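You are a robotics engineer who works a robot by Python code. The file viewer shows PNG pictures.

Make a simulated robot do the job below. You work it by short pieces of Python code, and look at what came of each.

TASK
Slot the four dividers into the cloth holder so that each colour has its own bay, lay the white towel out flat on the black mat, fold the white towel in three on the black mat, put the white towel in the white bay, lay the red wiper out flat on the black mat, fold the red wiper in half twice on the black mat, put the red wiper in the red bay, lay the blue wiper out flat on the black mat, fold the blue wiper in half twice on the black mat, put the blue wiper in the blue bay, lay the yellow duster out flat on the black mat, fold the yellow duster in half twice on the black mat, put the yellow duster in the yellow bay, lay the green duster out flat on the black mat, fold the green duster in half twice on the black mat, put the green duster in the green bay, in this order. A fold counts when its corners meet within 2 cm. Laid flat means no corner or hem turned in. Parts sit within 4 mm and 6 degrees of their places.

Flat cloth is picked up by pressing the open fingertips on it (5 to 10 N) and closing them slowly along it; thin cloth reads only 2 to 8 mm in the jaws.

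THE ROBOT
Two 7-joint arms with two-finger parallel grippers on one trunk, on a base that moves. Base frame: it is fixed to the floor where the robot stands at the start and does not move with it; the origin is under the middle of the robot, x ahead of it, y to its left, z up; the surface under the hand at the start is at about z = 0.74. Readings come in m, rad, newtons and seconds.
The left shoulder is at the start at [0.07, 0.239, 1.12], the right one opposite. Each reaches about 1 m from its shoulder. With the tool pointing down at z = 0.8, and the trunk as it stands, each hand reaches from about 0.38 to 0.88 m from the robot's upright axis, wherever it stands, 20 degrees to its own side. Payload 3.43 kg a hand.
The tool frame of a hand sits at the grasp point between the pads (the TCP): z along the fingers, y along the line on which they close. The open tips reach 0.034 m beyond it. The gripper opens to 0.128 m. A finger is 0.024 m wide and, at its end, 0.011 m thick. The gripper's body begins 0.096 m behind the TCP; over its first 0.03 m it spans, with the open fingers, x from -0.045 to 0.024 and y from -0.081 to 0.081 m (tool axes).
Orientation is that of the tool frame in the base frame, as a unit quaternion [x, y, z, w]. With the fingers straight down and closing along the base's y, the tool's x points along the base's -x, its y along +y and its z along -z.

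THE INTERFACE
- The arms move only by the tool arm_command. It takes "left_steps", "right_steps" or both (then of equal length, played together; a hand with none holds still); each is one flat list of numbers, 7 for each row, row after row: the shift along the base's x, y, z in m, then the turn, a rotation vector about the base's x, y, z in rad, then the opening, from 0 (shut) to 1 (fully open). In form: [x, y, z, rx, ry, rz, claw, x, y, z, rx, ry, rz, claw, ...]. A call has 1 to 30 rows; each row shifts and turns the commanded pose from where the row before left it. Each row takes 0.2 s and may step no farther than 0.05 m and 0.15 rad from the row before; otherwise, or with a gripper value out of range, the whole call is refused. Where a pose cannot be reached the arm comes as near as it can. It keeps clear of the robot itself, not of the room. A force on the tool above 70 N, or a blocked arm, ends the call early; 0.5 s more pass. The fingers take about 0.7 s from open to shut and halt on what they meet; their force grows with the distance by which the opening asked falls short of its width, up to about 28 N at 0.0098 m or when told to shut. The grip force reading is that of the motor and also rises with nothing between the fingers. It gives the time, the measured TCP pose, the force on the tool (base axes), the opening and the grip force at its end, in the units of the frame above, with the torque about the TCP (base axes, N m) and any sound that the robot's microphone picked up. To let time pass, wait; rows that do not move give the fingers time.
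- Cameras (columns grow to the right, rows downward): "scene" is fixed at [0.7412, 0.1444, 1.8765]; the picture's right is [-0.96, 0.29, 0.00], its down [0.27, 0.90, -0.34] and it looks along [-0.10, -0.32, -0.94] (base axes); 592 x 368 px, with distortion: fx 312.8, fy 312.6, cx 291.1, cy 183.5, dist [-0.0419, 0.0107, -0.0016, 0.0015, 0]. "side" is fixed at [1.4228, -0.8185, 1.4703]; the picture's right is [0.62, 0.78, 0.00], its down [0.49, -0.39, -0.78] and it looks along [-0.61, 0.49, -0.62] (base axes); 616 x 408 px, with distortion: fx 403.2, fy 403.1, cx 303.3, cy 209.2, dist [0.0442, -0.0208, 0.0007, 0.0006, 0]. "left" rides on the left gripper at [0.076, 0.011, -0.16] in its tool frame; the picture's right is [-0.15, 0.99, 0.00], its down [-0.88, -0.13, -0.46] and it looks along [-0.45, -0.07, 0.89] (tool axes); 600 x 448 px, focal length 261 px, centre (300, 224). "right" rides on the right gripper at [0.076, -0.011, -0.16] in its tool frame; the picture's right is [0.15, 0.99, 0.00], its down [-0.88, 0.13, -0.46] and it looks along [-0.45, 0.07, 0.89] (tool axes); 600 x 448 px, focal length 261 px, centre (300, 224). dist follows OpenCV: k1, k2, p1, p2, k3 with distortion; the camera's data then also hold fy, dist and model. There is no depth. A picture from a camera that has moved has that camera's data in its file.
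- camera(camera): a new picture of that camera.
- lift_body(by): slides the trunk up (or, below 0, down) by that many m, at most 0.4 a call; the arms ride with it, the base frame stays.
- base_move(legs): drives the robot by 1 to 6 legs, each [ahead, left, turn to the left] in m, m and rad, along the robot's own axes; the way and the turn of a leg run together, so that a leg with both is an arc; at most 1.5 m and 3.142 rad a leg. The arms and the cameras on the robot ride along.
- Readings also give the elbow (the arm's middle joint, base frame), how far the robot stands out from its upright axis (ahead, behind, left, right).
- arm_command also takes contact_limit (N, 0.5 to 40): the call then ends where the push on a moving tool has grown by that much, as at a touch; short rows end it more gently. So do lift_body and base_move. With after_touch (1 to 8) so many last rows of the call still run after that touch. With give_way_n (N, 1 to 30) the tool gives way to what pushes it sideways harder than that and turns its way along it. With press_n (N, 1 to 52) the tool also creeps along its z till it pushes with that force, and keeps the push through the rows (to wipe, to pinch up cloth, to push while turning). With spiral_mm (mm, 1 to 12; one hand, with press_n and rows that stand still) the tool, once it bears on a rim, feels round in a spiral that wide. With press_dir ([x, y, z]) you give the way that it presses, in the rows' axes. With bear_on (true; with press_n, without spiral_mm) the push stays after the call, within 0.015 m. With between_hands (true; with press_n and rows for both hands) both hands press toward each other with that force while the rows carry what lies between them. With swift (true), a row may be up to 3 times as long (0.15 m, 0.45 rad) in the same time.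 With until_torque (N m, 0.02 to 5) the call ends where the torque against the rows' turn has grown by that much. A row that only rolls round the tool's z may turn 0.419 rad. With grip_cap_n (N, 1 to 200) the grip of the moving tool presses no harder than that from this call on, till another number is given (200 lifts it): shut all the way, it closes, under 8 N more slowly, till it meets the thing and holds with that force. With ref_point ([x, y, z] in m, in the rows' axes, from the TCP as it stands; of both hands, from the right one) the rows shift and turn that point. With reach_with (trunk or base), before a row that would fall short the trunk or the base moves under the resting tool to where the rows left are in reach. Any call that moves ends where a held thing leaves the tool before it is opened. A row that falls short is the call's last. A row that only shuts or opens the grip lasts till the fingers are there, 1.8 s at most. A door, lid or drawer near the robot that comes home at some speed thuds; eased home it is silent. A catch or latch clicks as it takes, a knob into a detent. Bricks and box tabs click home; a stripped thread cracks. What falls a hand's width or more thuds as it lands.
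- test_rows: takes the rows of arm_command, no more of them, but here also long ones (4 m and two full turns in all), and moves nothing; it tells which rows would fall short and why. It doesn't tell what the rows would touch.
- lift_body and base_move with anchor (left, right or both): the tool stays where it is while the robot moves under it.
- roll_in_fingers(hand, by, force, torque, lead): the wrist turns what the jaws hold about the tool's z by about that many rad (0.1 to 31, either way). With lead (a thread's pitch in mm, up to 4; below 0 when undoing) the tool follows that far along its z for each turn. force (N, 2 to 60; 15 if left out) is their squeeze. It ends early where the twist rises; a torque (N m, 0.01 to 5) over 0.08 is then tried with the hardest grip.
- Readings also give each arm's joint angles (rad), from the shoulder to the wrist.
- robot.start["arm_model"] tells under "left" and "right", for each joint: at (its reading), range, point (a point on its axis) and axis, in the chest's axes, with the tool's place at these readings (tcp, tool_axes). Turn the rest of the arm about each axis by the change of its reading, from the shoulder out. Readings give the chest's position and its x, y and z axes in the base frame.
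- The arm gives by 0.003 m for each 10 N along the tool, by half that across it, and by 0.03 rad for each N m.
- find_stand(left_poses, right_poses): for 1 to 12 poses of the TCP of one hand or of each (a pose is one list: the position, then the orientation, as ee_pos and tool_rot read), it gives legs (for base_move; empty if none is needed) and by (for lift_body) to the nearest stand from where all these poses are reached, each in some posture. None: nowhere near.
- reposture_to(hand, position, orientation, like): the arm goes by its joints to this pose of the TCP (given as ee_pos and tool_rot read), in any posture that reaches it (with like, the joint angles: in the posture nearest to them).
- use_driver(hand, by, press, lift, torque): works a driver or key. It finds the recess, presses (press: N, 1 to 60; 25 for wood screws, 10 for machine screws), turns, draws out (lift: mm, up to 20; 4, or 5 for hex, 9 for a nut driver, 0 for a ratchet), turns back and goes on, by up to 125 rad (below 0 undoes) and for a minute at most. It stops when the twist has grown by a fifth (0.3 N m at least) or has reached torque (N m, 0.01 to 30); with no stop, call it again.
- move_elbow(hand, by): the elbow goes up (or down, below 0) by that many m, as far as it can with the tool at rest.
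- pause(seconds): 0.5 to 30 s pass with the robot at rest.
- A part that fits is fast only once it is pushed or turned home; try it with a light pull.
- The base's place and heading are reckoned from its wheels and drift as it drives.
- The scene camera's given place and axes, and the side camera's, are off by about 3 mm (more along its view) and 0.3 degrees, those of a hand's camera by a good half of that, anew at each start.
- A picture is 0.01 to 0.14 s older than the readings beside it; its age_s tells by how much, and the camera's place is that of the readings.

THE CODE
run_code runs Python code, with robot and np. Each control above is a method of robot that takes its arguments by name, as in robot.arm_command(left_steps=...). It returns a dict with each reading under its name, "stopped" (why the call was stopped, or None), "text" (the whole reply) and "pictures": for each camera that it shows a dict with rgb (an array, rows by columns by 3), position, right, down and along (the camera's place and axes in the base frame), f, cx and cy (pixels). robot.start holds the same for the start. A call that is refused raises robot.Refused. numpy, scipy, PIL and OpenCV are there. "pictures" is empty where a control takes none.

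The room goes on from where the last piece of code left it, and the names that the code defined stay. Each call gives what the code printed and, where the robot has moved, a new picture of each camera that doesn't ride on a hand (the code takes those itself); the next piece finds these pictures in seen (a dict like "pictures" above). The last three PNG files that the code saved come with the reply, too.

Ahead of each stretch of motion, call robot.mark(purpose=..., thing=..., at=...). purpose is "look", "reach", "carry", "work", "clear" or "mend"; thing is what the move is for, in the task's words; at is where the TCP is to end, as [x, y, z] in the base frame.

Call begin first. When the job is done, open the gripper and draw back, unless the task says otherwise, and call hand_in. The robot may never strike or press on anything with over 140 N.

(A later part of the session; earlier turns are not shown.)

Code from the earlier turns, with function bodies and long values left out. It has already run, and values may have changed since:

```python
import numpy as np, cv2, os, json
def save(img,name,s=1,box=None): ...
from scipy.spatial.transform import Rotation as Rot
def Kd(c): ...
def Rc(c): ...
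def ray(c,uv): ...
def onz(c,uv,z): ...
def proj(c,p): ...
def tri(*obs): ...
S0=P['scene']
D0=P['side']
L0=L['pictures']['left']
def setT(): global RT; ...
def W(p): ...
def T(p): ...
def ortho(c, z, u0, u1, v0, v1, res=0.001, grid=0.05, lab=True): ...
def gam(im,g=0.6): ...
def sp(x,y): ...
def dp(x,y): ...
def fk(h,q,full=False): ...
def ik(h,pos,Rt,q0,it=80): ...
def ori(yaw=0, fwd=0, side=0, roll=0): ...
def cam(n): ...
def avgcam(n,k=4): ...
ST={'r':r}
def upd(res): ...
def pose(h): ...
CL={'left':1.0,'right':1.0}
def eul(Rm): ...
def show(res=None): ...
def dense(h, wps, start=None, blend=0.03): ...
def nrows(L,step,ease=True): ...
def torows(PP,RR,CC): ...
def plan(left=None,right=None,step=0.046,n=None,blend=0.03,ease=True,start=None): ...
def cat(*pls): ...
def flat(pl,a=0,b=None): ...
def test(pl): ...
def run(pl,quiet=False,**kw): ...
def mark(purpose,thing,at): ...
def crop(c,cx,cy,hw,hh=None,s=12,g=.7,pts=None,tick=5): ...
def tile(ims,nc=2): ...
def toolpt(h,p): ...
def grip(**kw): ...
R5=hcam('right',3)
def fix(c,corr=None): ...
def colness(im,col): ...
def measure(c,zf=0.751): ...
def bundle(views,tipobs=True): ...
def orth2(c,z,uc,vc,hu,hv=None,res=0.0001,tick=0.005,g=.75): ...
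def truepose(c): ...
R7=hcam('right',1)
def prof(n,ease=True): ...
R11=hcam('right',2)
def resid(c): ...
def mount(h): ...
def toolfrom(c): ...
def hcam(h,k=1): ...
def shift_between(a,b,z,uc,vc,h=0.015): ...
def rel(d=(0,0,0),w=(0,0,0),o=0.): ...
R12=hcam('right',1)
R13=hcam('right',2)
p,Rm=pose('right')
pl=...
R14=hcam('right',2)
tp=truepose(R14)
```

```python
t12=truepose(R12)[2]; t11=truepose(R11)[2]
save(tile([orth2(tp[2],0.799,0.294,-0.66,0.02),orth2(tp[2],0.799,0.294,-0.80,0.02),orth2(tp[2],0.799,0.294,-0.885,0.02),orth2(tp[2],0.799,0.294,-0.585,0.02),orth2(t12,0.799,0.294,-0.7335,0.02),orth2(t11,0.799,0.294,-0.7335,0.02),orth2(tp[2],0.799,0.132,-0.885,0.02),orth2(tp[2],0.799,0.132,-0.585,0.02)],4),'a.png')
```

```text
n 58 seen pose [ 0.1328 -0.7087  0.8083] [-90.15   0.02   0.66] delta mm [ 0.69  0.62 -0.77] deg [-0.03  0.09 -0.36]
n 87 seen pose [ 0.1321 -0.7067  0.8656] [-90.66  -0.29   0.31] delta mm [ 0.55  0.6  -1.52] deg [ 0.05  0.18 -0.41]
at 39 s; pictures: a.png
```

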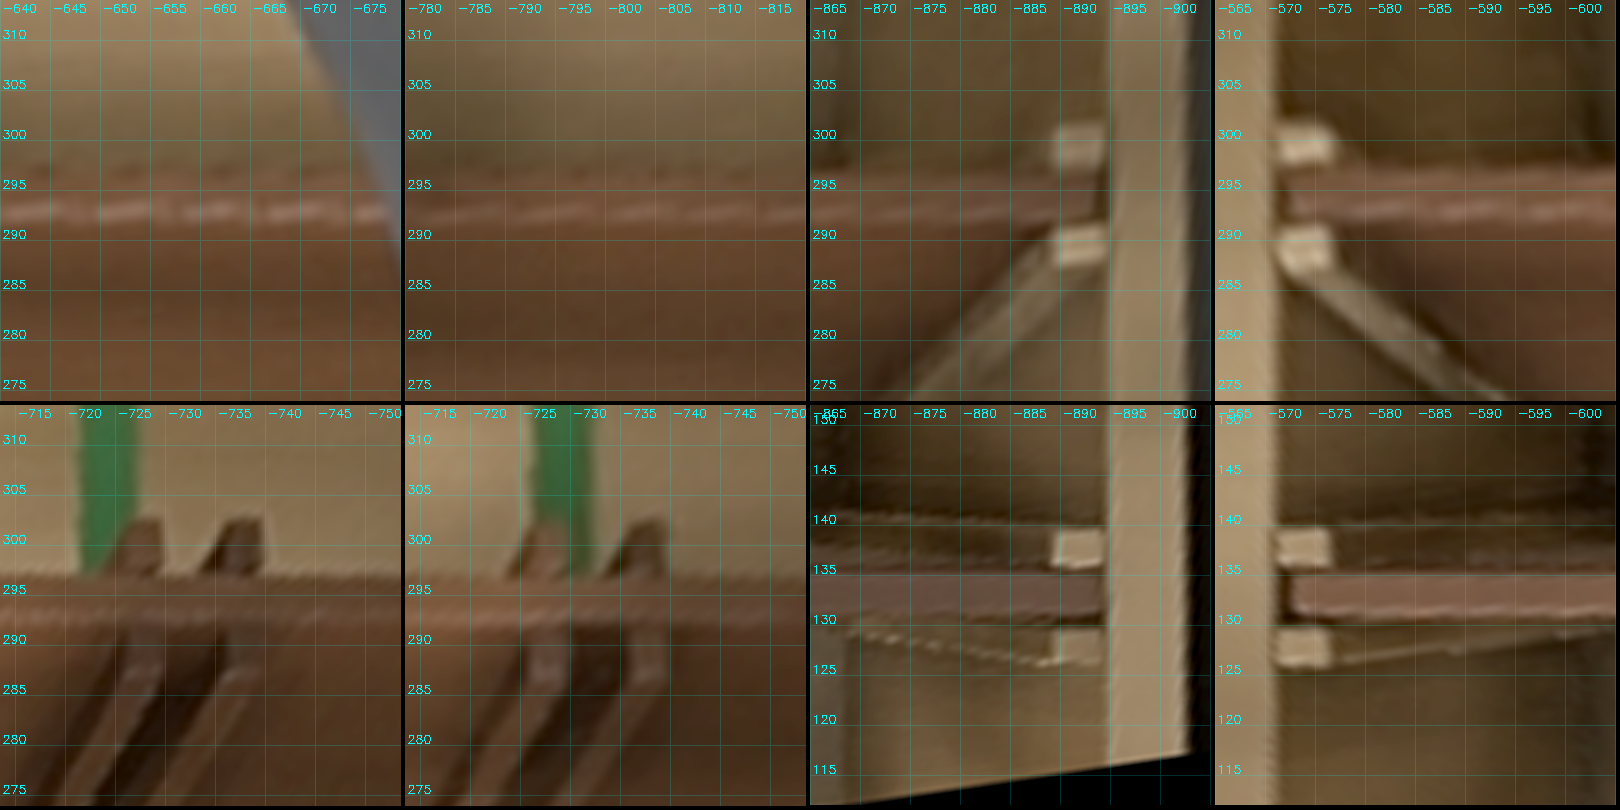

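```python
run({'right':[rel((0.0011,0.0009,-0.003),(0,0,0.1))]+[rel((0,0,-0.005))]*13},contact_limit=8)
R15=hcam('right',1); tp=truepose(R15)
save(gam(R15['rgb'],.8),'r.png',2)
```

```text
t 42.0 stopped stopped in row 14 (right hand): the force on the tool changed by as much as was asked; the commanded pose now lies on the row's line, as far along as the tool got
left [ 0.3063 -0.0288  1.0256] ZYX [0.43 0.11 0.03] F [-0.2  0.5  0.4] M [ 0.06 -0.    0.  ] open 0.128 gf 0.0 q [ 1.62  0.62 -1.24  1.68  1.65 -1.92  1.08]
right [ 0.2254 -0.7356  0.8132] ZYX [ 0.1  -0.07  0.22] F [-0.2 -0.3  1.8] M [-0.04  0.01  0.03] open 0.0039 gf 28.2 q [ 1.33  1.28 -1.46  1.79 -1.66  1.46 -2.63]
  >> right joints allow a turn about the tool's z of: [5.585, -0.349]
  >> stopped in row 14 (right hand): the force on the tool changed by as much as was asked; the commanded pose now lies on the row's line, as far along as the tool got
n 72 seen pose [ 0.2256 -0.7336  0.8102] [-0.24 -0.13  0.04] delta mm [-0.09 -0.42 -2.3 ] deg [-0.08  0.05 -0.44]
at 42 s; pictures: scene, side, r.png
```

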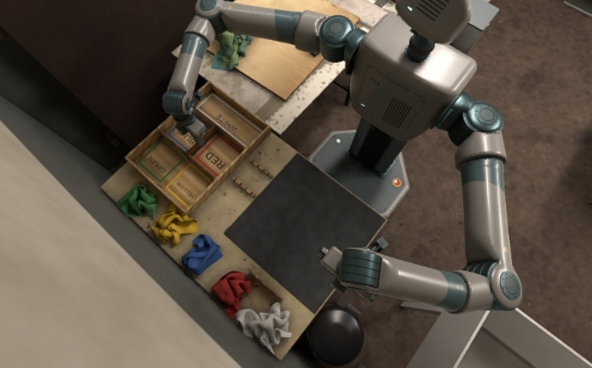

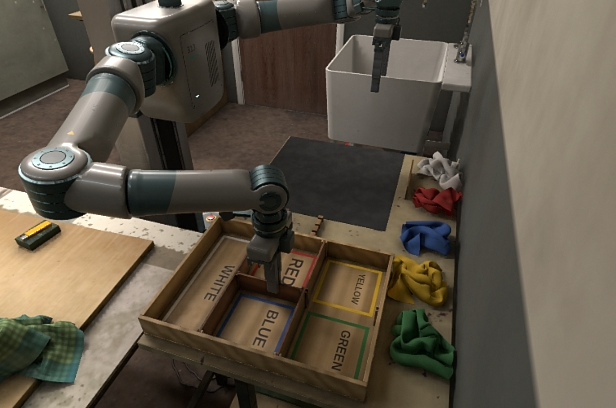

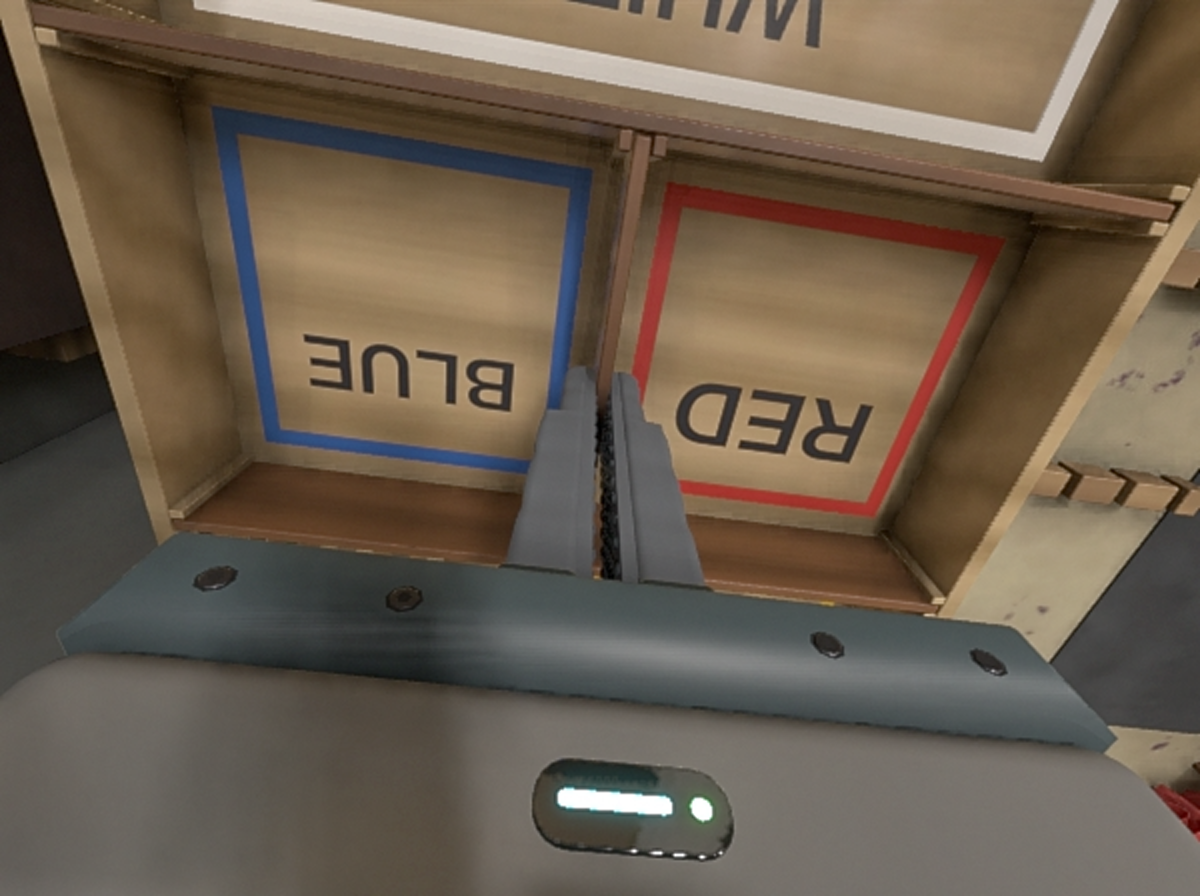

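```python
mark('clear','divider',(0.225,-0.734,0.86))
run(grip(right=0.022),quiet=True)
mark('reach','divider',(0.457,-0.195,0.803))
p,Rm=pose('right')
pl=plan(right=[((p[0],p[1],0.875),),((0.44,-0.24,0.89),ori(-85)),((0.457,-0.195,0.85),ori(-90))],step=0.046,blend=0.025)
test(pl)
run(pl)
R16=hcam('right',2); print(R16['tool'][0])
save(gam(R16['rgb'],.8),'r.png',2)
save(tile([orth2(R16,0.791,0.457,-0.12,0.03),orth2(R16,0.791,0.457,-0.25,0.03)],3),'a.png')
```

```text
rows 17 | every row is in reach
t 47.2 stopped None
left [ 0.3045 -0.0278  1.026 ] ZYX [0.68 0.11 0.03] F [-0.   0.4  0.8] M [ 0.02  0.03 -0.01] open 0.128 gf 0.1 q [ 1.62  0.62 -1.24  1.68  1.65 -1.92  1.09]
right [ 0.4559 -0.1942  0.8468] ZYX [-89.96  -0.21  -0.15] F [ 0.5  0.3 -0.2] M [ 0.01 -0.01  0.  ] open 0.022 gf 0.1 q [ 1.49 -0.08 -1.46  0.68 -1.71  1.58 -0.81]
  >> right joints allow a turn about the tool's z of: [3.84, -2.094]
[ 0.4569 -0.1925  0.8478]
at 47 s; pictures: scene, side, r.png, a.png
```

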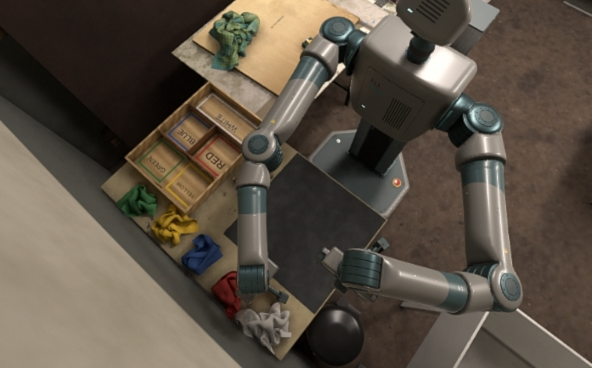

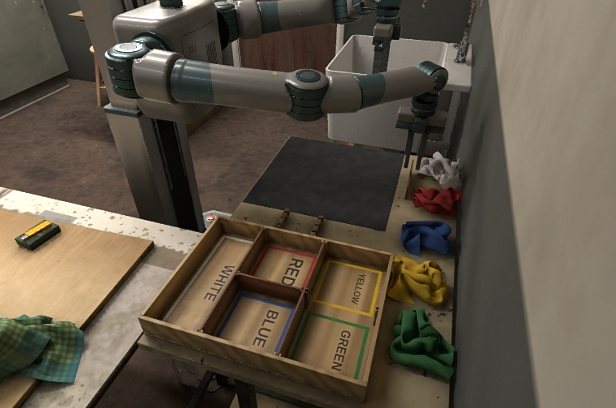

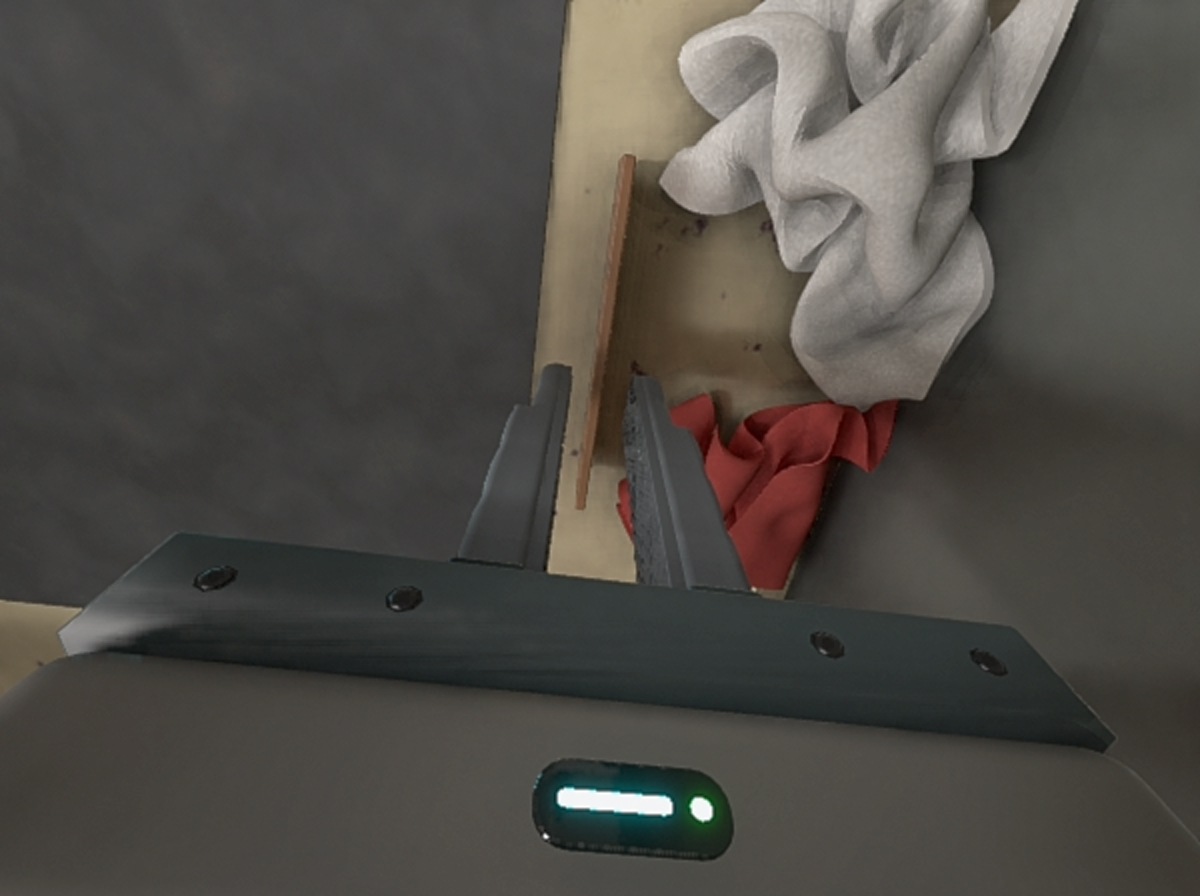

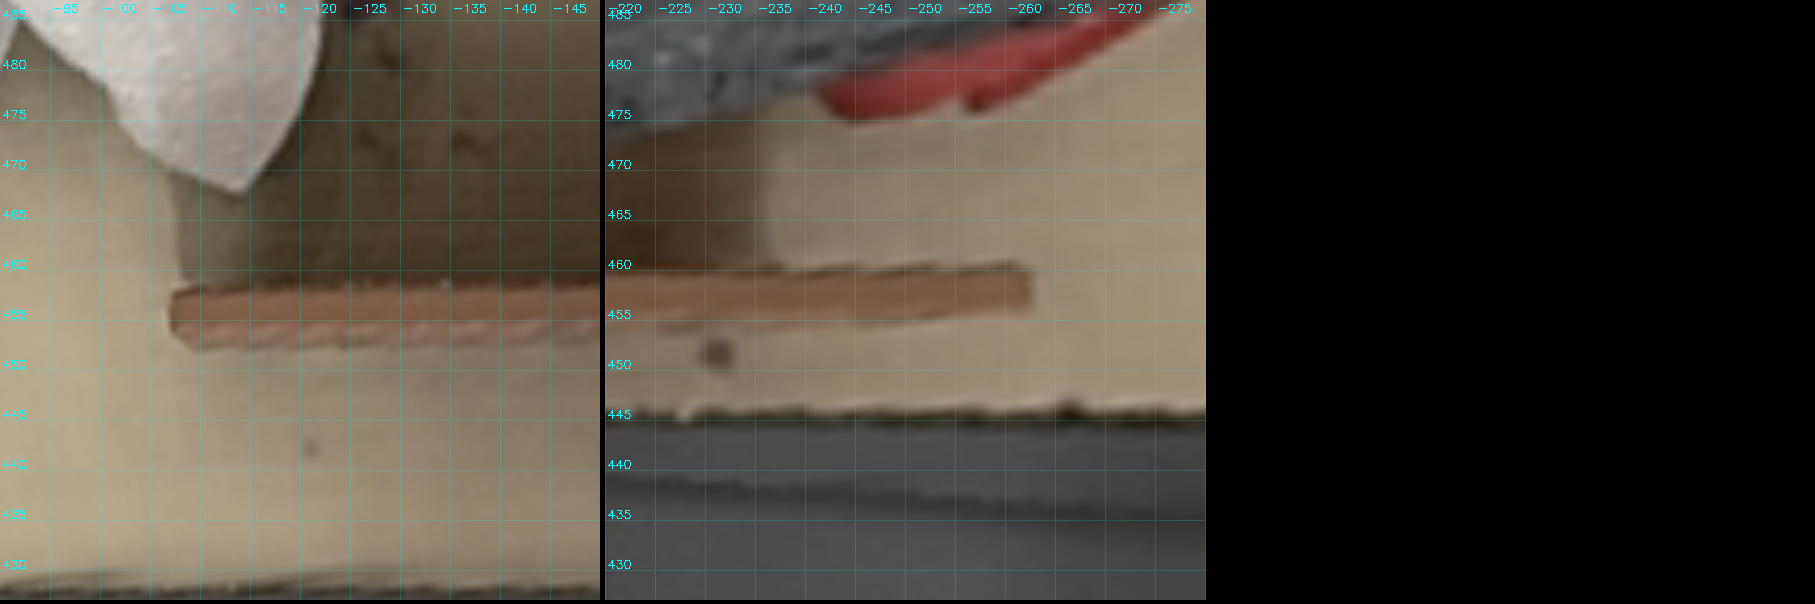

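```python
run({'right':[rel((0.0002,0,-0.013),(0,0,0.35),0.022),rel((0.0002,0,-0.019),(0,0,0.35),0.022),rel((0,0,-0.0135),o=0.022),rel(o=0)]})
mark('carry','divider',(0.3836,-0.733,0.81))
p,Rm=pose('right')
pl=plan(right=[((p[0]-0.003,p[1],0.885),),((0.385,-0.715,0.895),ori(-2)),((0.3836,-0.733,0.868),ori(0))],step=0.046,blend=0.025)
t=test(pl)
if 'every row' in t['text']:
    run(pl)
    R17=hcam('right',2); tp=truepose(R17)
    save(gam(R17['rgb'],.8),'r.png',2)
    save(tile([orth2(tp[2],0.799,0.30,-0.7335,0.02),orth2(tp[2],0.799,0.455,-0.66,0.02),orth2(tp[2],tp[0][2]-0.011,0.30,-0.7335,0.02),orth2(tp[2],tp[0][2]-0.011,0.35,-0.7335,0.02),orth2(R5,0.799,0.455,-0.734,0.02),orth2(truepose(R7)[2],0.799,0.455,-0.734,0.02)],4),'a.png')
```

```text
t 48.9 stopped None
left [ 0.3046 -0.0276  1.026 ] ZYX [0.68 0.11 0.03] F [-0.1 -0.   0.6] M [ 0.03 -0.02  0.01] open 0.128 gf 0.1 q [ 1.62  0.62 -1.24  1.68  1.65 -1.92  1.09]
right [ 0.4558 -0.194   0.8026] ZYX [-89.45  -0.22  -0.4 ] F [ 1.2 -0.  -0.1] M [-0.02  0.    0.01] open 0.0037 gf 28.2 q [ 1.44 -0.1  -1.49  0.62 -1.73  1.52 -0.85]
  >> right joints allow a turn about the tool's z of: [3.84, -2.094]
rows 16 | every row is in reach
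t 53.2 stopped None
left [ 0.3059 -0.0287  1.0266] ZYX [0.68 0.11 0.03] F [ 0.3 -0.4  0.1] M [-0.01 -0.02  0.02] open 0.128 gf 0.0 q [ 1.62  0.62 -1.24  1.68  1.65 -1.92  1.09]
right [ 0.3833 -0.7323  0.867 ] ZYX [0.06 0.19 0.18] F [-0.1  0.4 -0.6] M [-0.02 -0.02  0.01] open 0.0037 gf 28.1 q [ 1.48  0.93 -1.44  1.2  -1.64  1.61 -2.87]
  >> right joints allow a turn about the tool's z of: [5.934, 0.0]
n 100 seen pose [ 0.3837 -0.7329  0.8663] [-0.29  0.16 -0.01] delta mm [-0.63 -0.67  0.18] deg [-0.09 -0.   -0.35]
n 95 seen pose [ 0.2945 -0.7062  0.8079] [-90.31   0.07  -0.15] delta mm [-0.26 -0.49 -0.91] deg [ 0.06  0.11 -0.42]
at 53 s; pictures: scene, side, r.png, a.png
```

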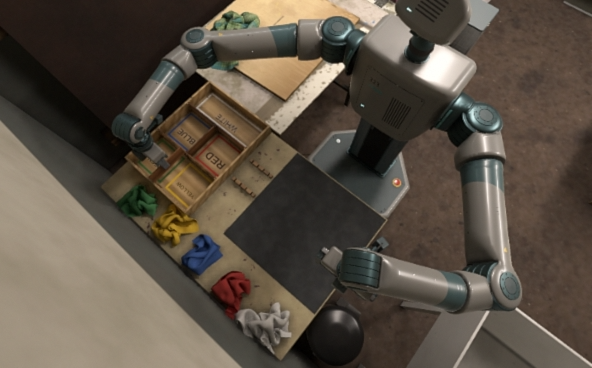

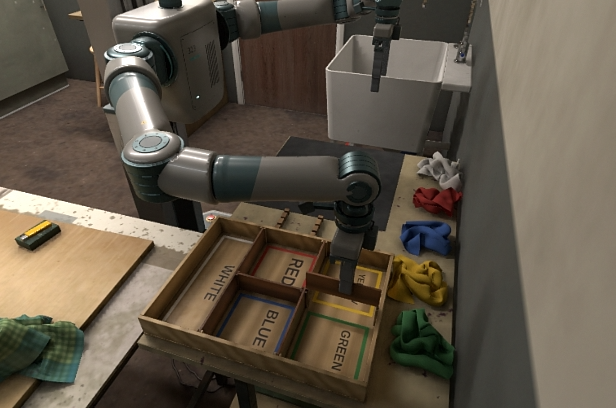

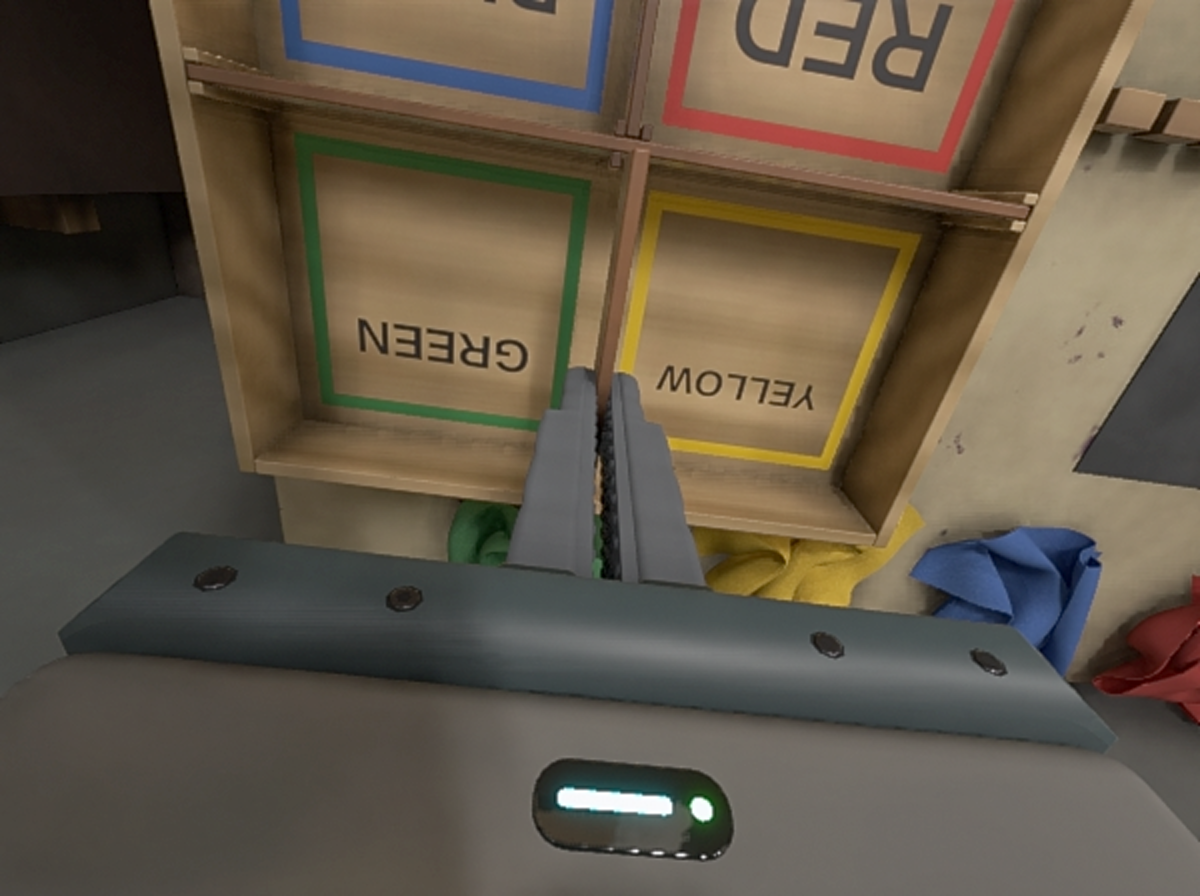

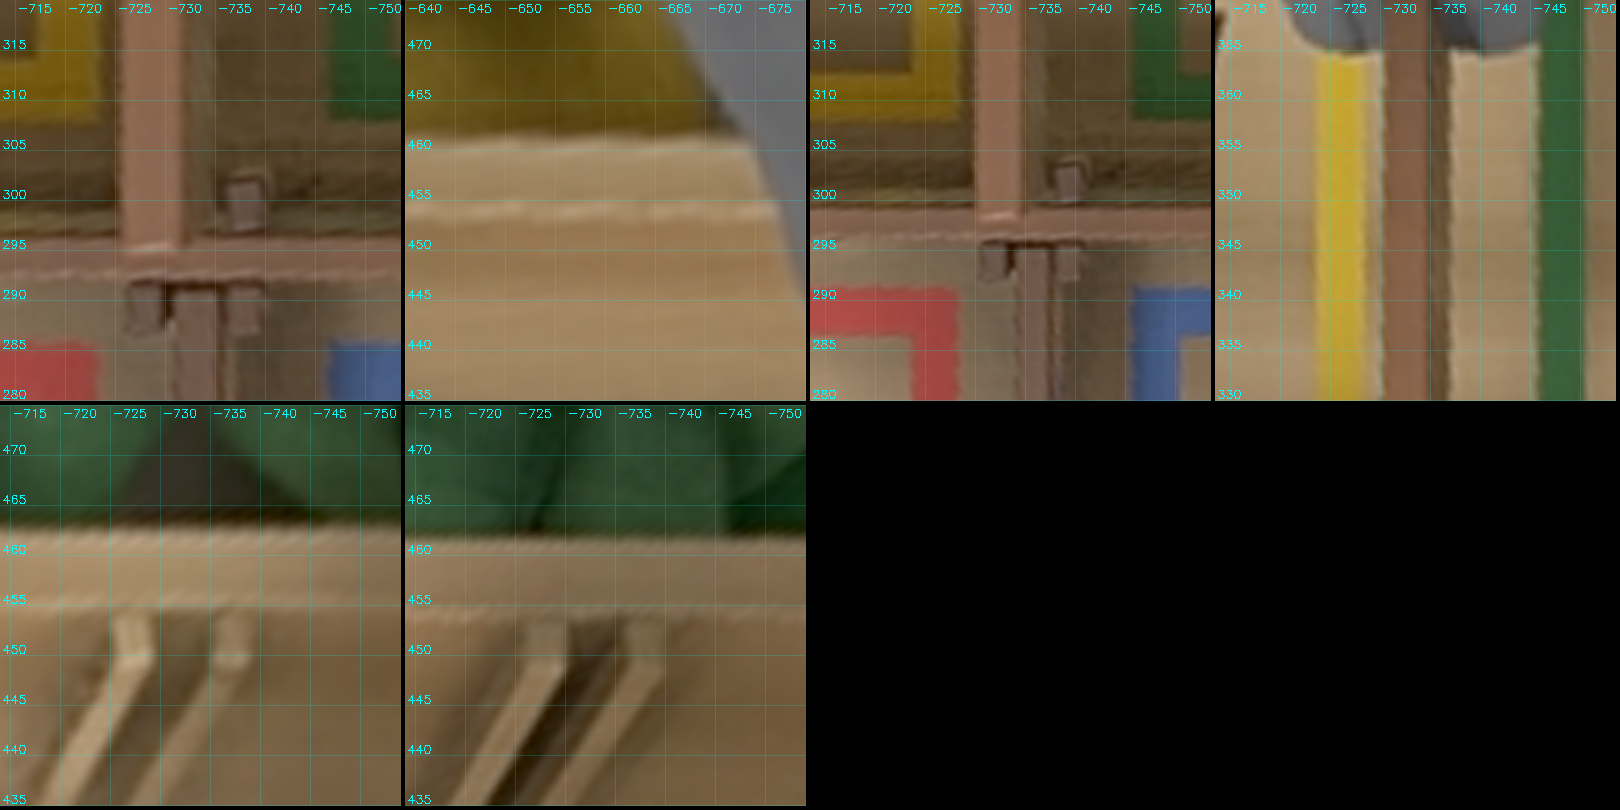

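```python
run({'right':[rel((0.0002,-0.0002,-0.003),(0,-0.1,0.25))]+[rel((0,0,-0.005))]*13},contact_limit=8)
R18=hcam('right',1); tp=truepose(R18)
save(gam(R18['rgb'],.8),'r.png',2)
L2=hcam('left',3)
save(tile([crop(L2,280,260,55,50,s=8,tick=10,g=1),crop(L0,330,255,55,50,s=8,tick=10,g=1)],2),'a.png')
save(tile([crop(S0,265,328,36,s=12,g=1),crop(D0,438,172,36,s=12,g=1)],2),'b.png')
```

```text
t 56.5 stopped stopped in row 14 (right hand): the force on the tool changed by as much as was asked; the commanded pose now lies on the row's line, as far along as the tool got
left [ 0.3062 -0.0288  1.0261] ZYX [0.68 0.22 0.07] F [-1.1 -0.1 -0.3] M [0.01 0.03 0.01] open 0.128 gf 0.0 q [ 1.62  0.62 -1.24  1.68  1.65 -1.92  1.08]
right [ 0.3844 -0.733   0.8114] ZYX [0.21 0.04 0.25] F [1.  0.2 0.1] M [ 0.04 -0.08  0.02] open 0.0037 gf 27.7 q [ 1.4   0.92 -1.45  1.18 -1.66  1.51 -2.88]
  >> right joints allow a turn about the tool's z of: [5.934, 0.0]
  >> stopped in row 14 (right hand): the force on the tool changed by as much as was asked; the commanded pose now lies on the row's line, as far along as the tool got
n 81 seen pose [ 0.3843 -0.7331  0.8095] [-0.2  -0.01  0.05] delta mm [-0.93 -1.19 -0.72] deg [-0.07  0.07 -0.49]
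at 57 s; pictures: scene, side, r.png, a.png, b.png
```

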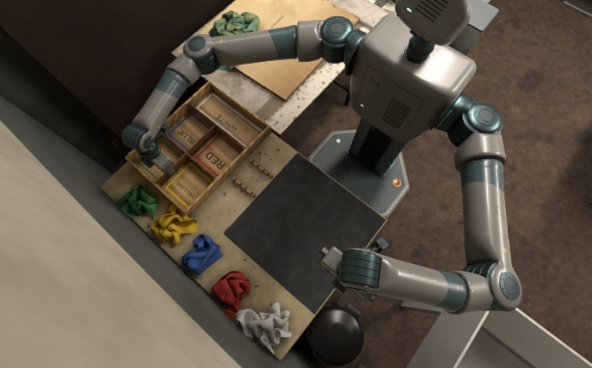

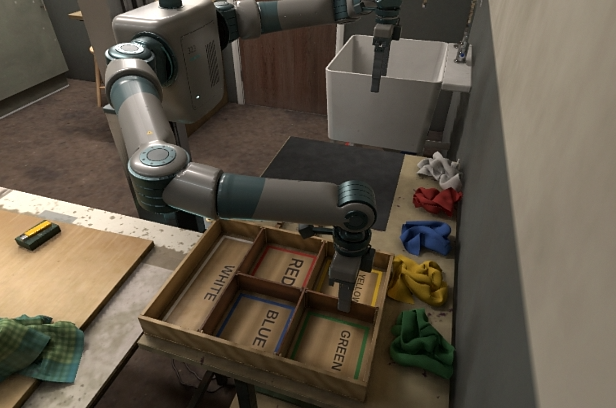

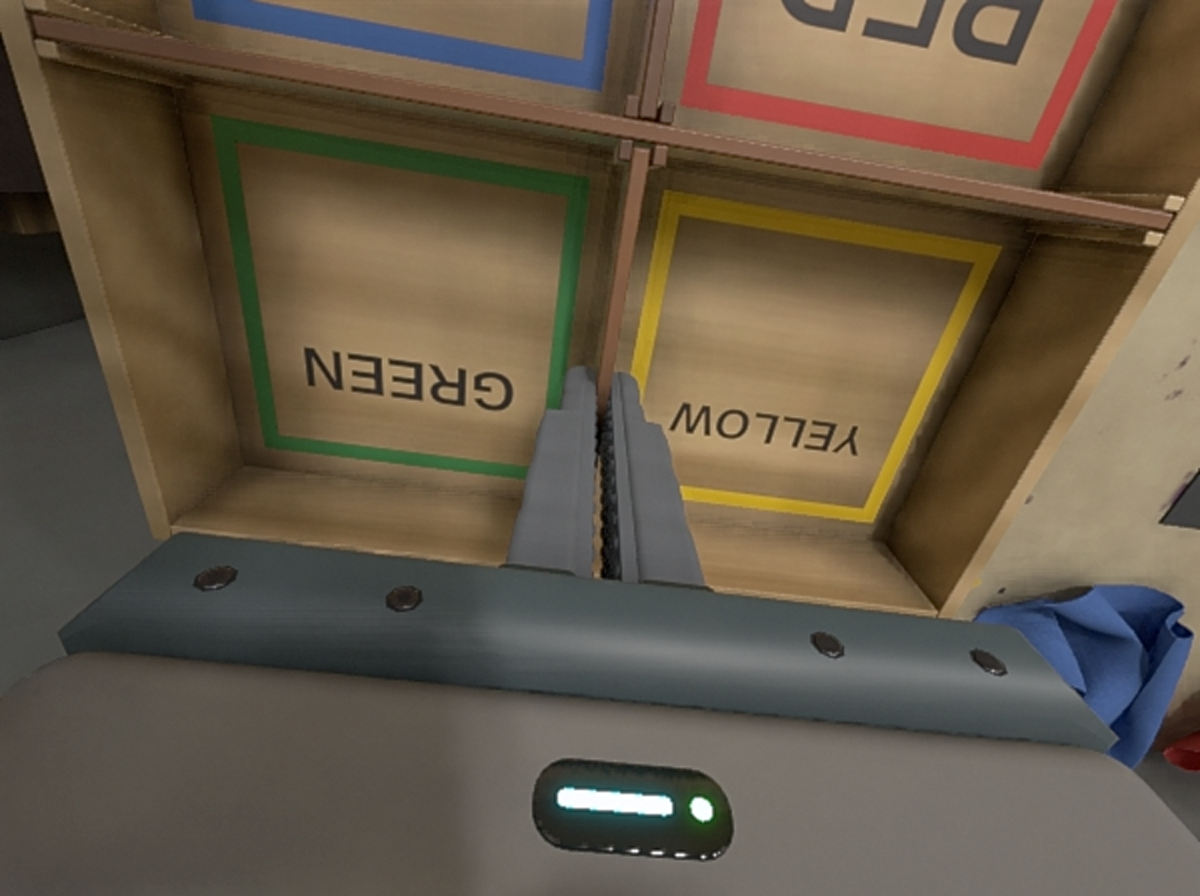

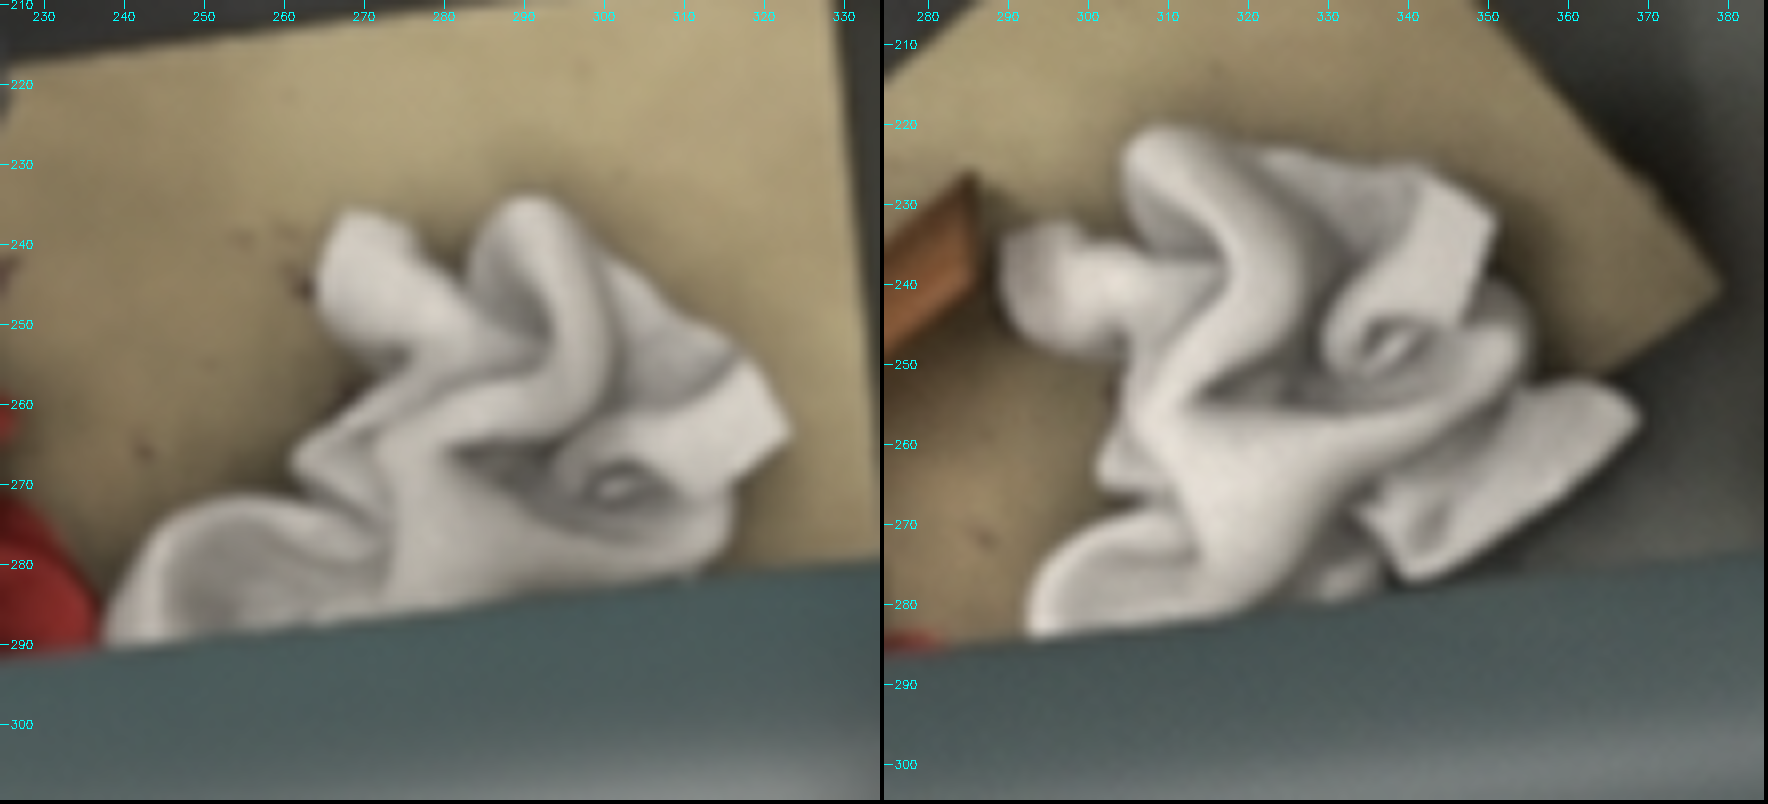

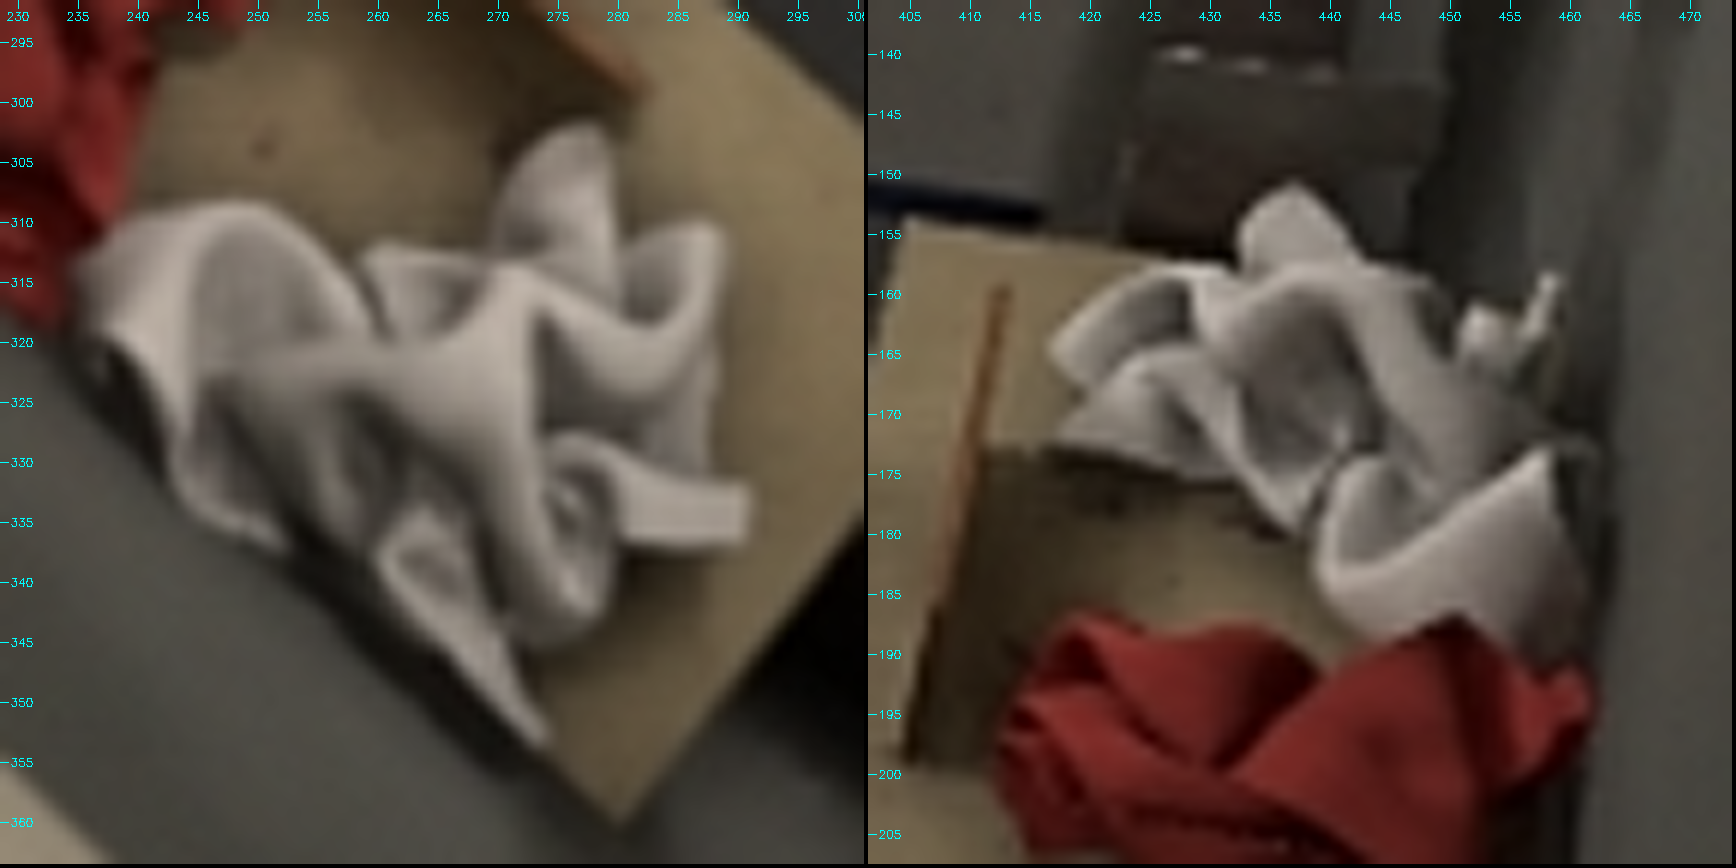

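```python
L0=dict(L0); L0['h']='left'; L0['tool']=toolfrom(L0)
def tr(*obs):
    p,e=tri(*[(fix(c),uv) for c,uv in obs]); return np.round(T(p),4),e
print('A tip',tr((L2,(323,263.5)),(L0,(351,232)),(S0,(291,337))))
print('A tip?',tr((L2,(323,263.5)),(S0,(291,337)),(D0,(437,151))))
print('A other',tr((L2,(317,254)),(L0,(342,225)),(S0,(291,332))))
print('B',tr((L2,(268,236)),(L0,(290,234)),(S0,(279,302)),(R16,(330,90))))
print('B d',tr((R16,(330,90)),(D0,(417,172))))
print('C',tr((L0,(369,257)),(S0,(274,353)),(D0,(458.5,158))))
print('D',tr((R16,(496,143)),(D0,(458,173)),(S0,(243,333))))
print('D2',tr((R16,(465,199)),(S0,(235,317))))
save(crop(R16,430,110,115,110,s=5,tick=10,g=1),'a.png')
```

```text
A tip (array([ 0.5297, -0.0149,  0.7707]), [0.66, 0.66, 0.24])
A tip? (array([ 0.5248, -0.0148,  0.7798]), [1.26, 1.29, 0.71])
A other (array([ 0.5198, -0.0234,  0.7487]), [0.03, 0.13, 0.09])
B (array([ 0.4741, -0.1146,  0.7352]), [0.43, 0.11, 0.25, 2.03])
B d (array([ 0.4732, -0.1131,  0.7488]), [0.36, 0.1])
C (array([ 0.5966, -0.0242,  0.7724]), [1.22, 1.35, 1.13])
D (array([ 0.6064, -0.1364,  0.7882]), [10.27, 5.21, 3.98])
D2 (array([ 0.6008, -0.1861,  0.7942]), [8.72, 2.28])
at 57 s; pictures: a.png
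```

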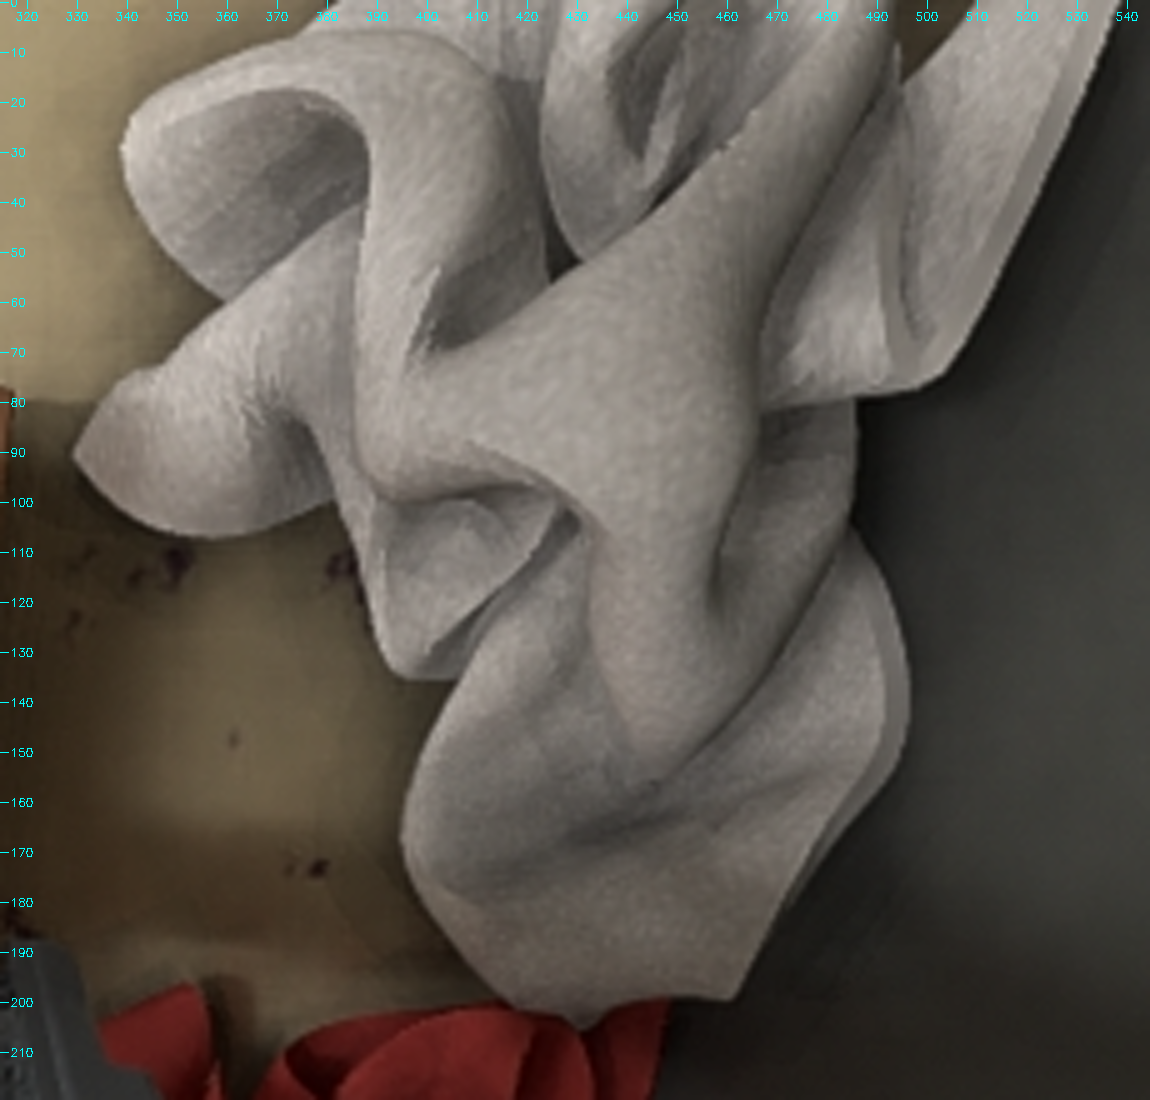

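```python
from scipy.spatial import cKDTree
def box(x0,x1,y0,y1,z0,z1,d=0.012):
    g=[np.linspace(a,b,max(2,int((b-a)/d)+1)) for a,b in ((x0,x1),(y0,y1),(z0,z1))]
    return np.stack(np.meshgrid(*g),-1).reshape(-1,3)
sph=np.random.RandomState(0).randn(120,3); sph/=np.linalg.norm(sph,axis=1,keepdims=True)
def handpts(h,o):
    s=-1 if h=='right' else 1
    fing=np.r_[box(-.012,.012,o/2,o/2+.015,-.096,.034),box(-.012,.012,-o/2-.015,-o/2,-.096,.034)]
    body=np.r_[box(-.045,.03,-.083,.083,-.17,-.096),box(.03,.10,s*.011-.025,s*.011+.025,-.20,-.15),sph*0.06+[0,0,-.236]]
    return fing,body
def chestT():
    r=ST['r']; return T(r['chest position']),RT.T@np.array(r['chest axes']).T
def walk(pl):
    out={}
    for h in ('left','right'):
        p,Rm=pose(h); o=CL[h]*.128; L_=[(p,Rm,o)]
        N=len(next(iter(pl.values())))
        for r_ in pl.get(h,[[0]*6+[CL[h]]]*N):
            p=p+np.array(r_[:3])@RT; Rm=Rot.from_rotvec(np.array(r_[3:6])@RT).as_matrix()@Rm; L_.append((p,Rm,r_[6]*.128))
        out[h]=L_
    return out
def check(pl):
    w=walk(pl); N=len(w['left']); dmin=(9,0); umax={}; zb={}; zf={}
    for i in range(N):
        A={}
        for h in w:
            p,Rm,o=w[h][i]; f,b=handpts(h,o); f=p+f@Rm.T; b=p+b@Rm.T; A[h]=np.r_[f,b]
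            umax[h]=max(umax.get(h,0),A[h][:,0].max()); zb[h]=min(zb.get(h,9),b[:,2].min()); zf[h]=min(zf.get(h,9),f[:,2].min())
        d=cKDTree(A['left']).query(A['right'])[0].min()
        if d<dmin[0]: dmin=(round(float(d),3),i)
    f=lambda d:{k:round(float(v),3) for k,v in d.items()}
    print('hands apart',dmin,'max u',f(umax),'body z',f(zb),'finger z',f(zf))
def ok(pl):
    check(pl); t=test(pl); return 'every row' in t['text']
def ikT(h,p,Rm,q0=None):
    c,Rc_=chestT(); q,e=ik(h,(np.array(p)-c)@Rc_,Rc_.T@Rm,q0 if q0 is not None else ST['r'][h+'_joint angles'])
    return np.round(q,2),round(float(e),4)
print(chestT()[0])
print(ikT('right',(0.487,-0.107,0.776),ori(25,16)),ikT('right',(0.487,-0.107,0.776),ori(25,16,roll=-180),[1.4,-.1,-1.5,.6,-1.7,1.5,0]))
print(ikT('left',(0.53,-0.03,0.785),ori(0,20,roll=-90)))
p,Rm=pose('right')
CL['right']=0.022/.128
pl=plan(right=[((p[0],p[1],0.875),),((0.45,-0.2,0.90),ori(20,14),0.05),((0.470,-0.115,0.85),ori(25,16),0.05)],left=[((0.40,0.09,0.99),ori(0,12,roll=-70),0.06)])
CL['right']=0
print(ok(pl))
```

```text
[-0.3043 -0.2335  1.1161]
(array([ 1.38, -0.21, -1.49,  0.56, -1.87,  1.21, -2.78]), 0.0) (array([ 1.39, -0.21, -1.52,  0.56, -1.84,  1.2 ,  0.37]), 0.0001)
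(array([ 1.37,  0.39, -1.48,  1.03,  1.19, -1.21, -0.89]), 0.0001)
hands apart (0.114, 17) max u {'left': 0.471, 'right': 0.52} body z {'left': 1.066, 'right': 0.907} finger z {'left': 0.947, 'right': 0.777}
rows 17 | every row is in reach
True
at 57 s; pictures: scene, side
```

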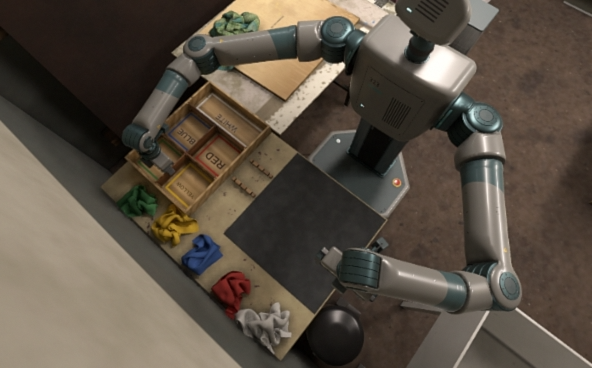

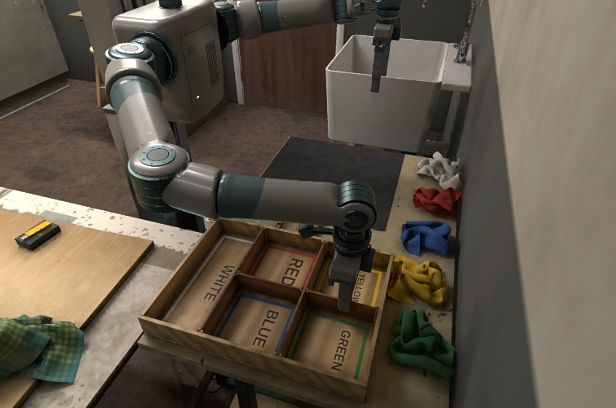

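```python
def oR(yaw=0,fwd=0,side=0,roll=0): return ori(yaw,fwd,side,roll-180)
CL['right']=0.022/.128
p,Rm=pose('right')
pl=plan(right=[((p[0],p[1],0.875),),((0.41,-0.45,0.91),ori(10,7,roll=-95),0.04),((0.45,-0.17,0.895),oR(22,14,roll=10),0.05),((0.470,-0.115,0.85),oR(25,16),0.05)],left=[((0.40,0.09,0.99),ori(0,12,roll=-70),0.06)],step=0.048)
good=ok(pl); CL['right']=0
if good:
    mark('clear','divider',(0.384,-0.733,0.875))
    run(grip(right=0.022),quiet=True)
    mark('reach','white towel',(0.487,-0.107,0.776))
    run(pl)
    R19=hcam('right',2); L3=hcam('left',2)
    save(R19['rgb'],'r.png',2); save(L3['rgb'],'l.png',2)
```

```text
hands apart (0.115, 23) max u {'left': 0.471, 'right': 0.526} body z {'left': 1.066, 'right': 0.907} finger z {'left': 0.947, 'right': 0.777}
rows 23 | every row is in reach
t 63.6 stopped None
left [0.3969 0.0901 0.9902] ZYX [-70.49  -4.17  11.09] F [-0.3  0.5 -0.9] M [ 0.01  0.02 -0.01] open 0.0593 gf 0.0 q [ 1.66  0.78 -1.42  1.53  1.48 -1.63 -0.49]
right [ 0.4705 -0.1154  0.8487] ZYX [-154.76   15.84    0.2 ] F [-0.9 -1.4 -0.2] M [ 0.    0.02 -0.03] open 0.0506 gf 0.0 q [ 1.43 -0.09 -1.36  0.86 -1.96  1.4   0.5 ]
  >> left joints allow a turn about the tool's z of: [2.443, -3.491]
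  >> right joints allow a turn about the tool's z of: [2.618, -3.491]
at 64 s; pictures: scene, side, r.png, l.png
```

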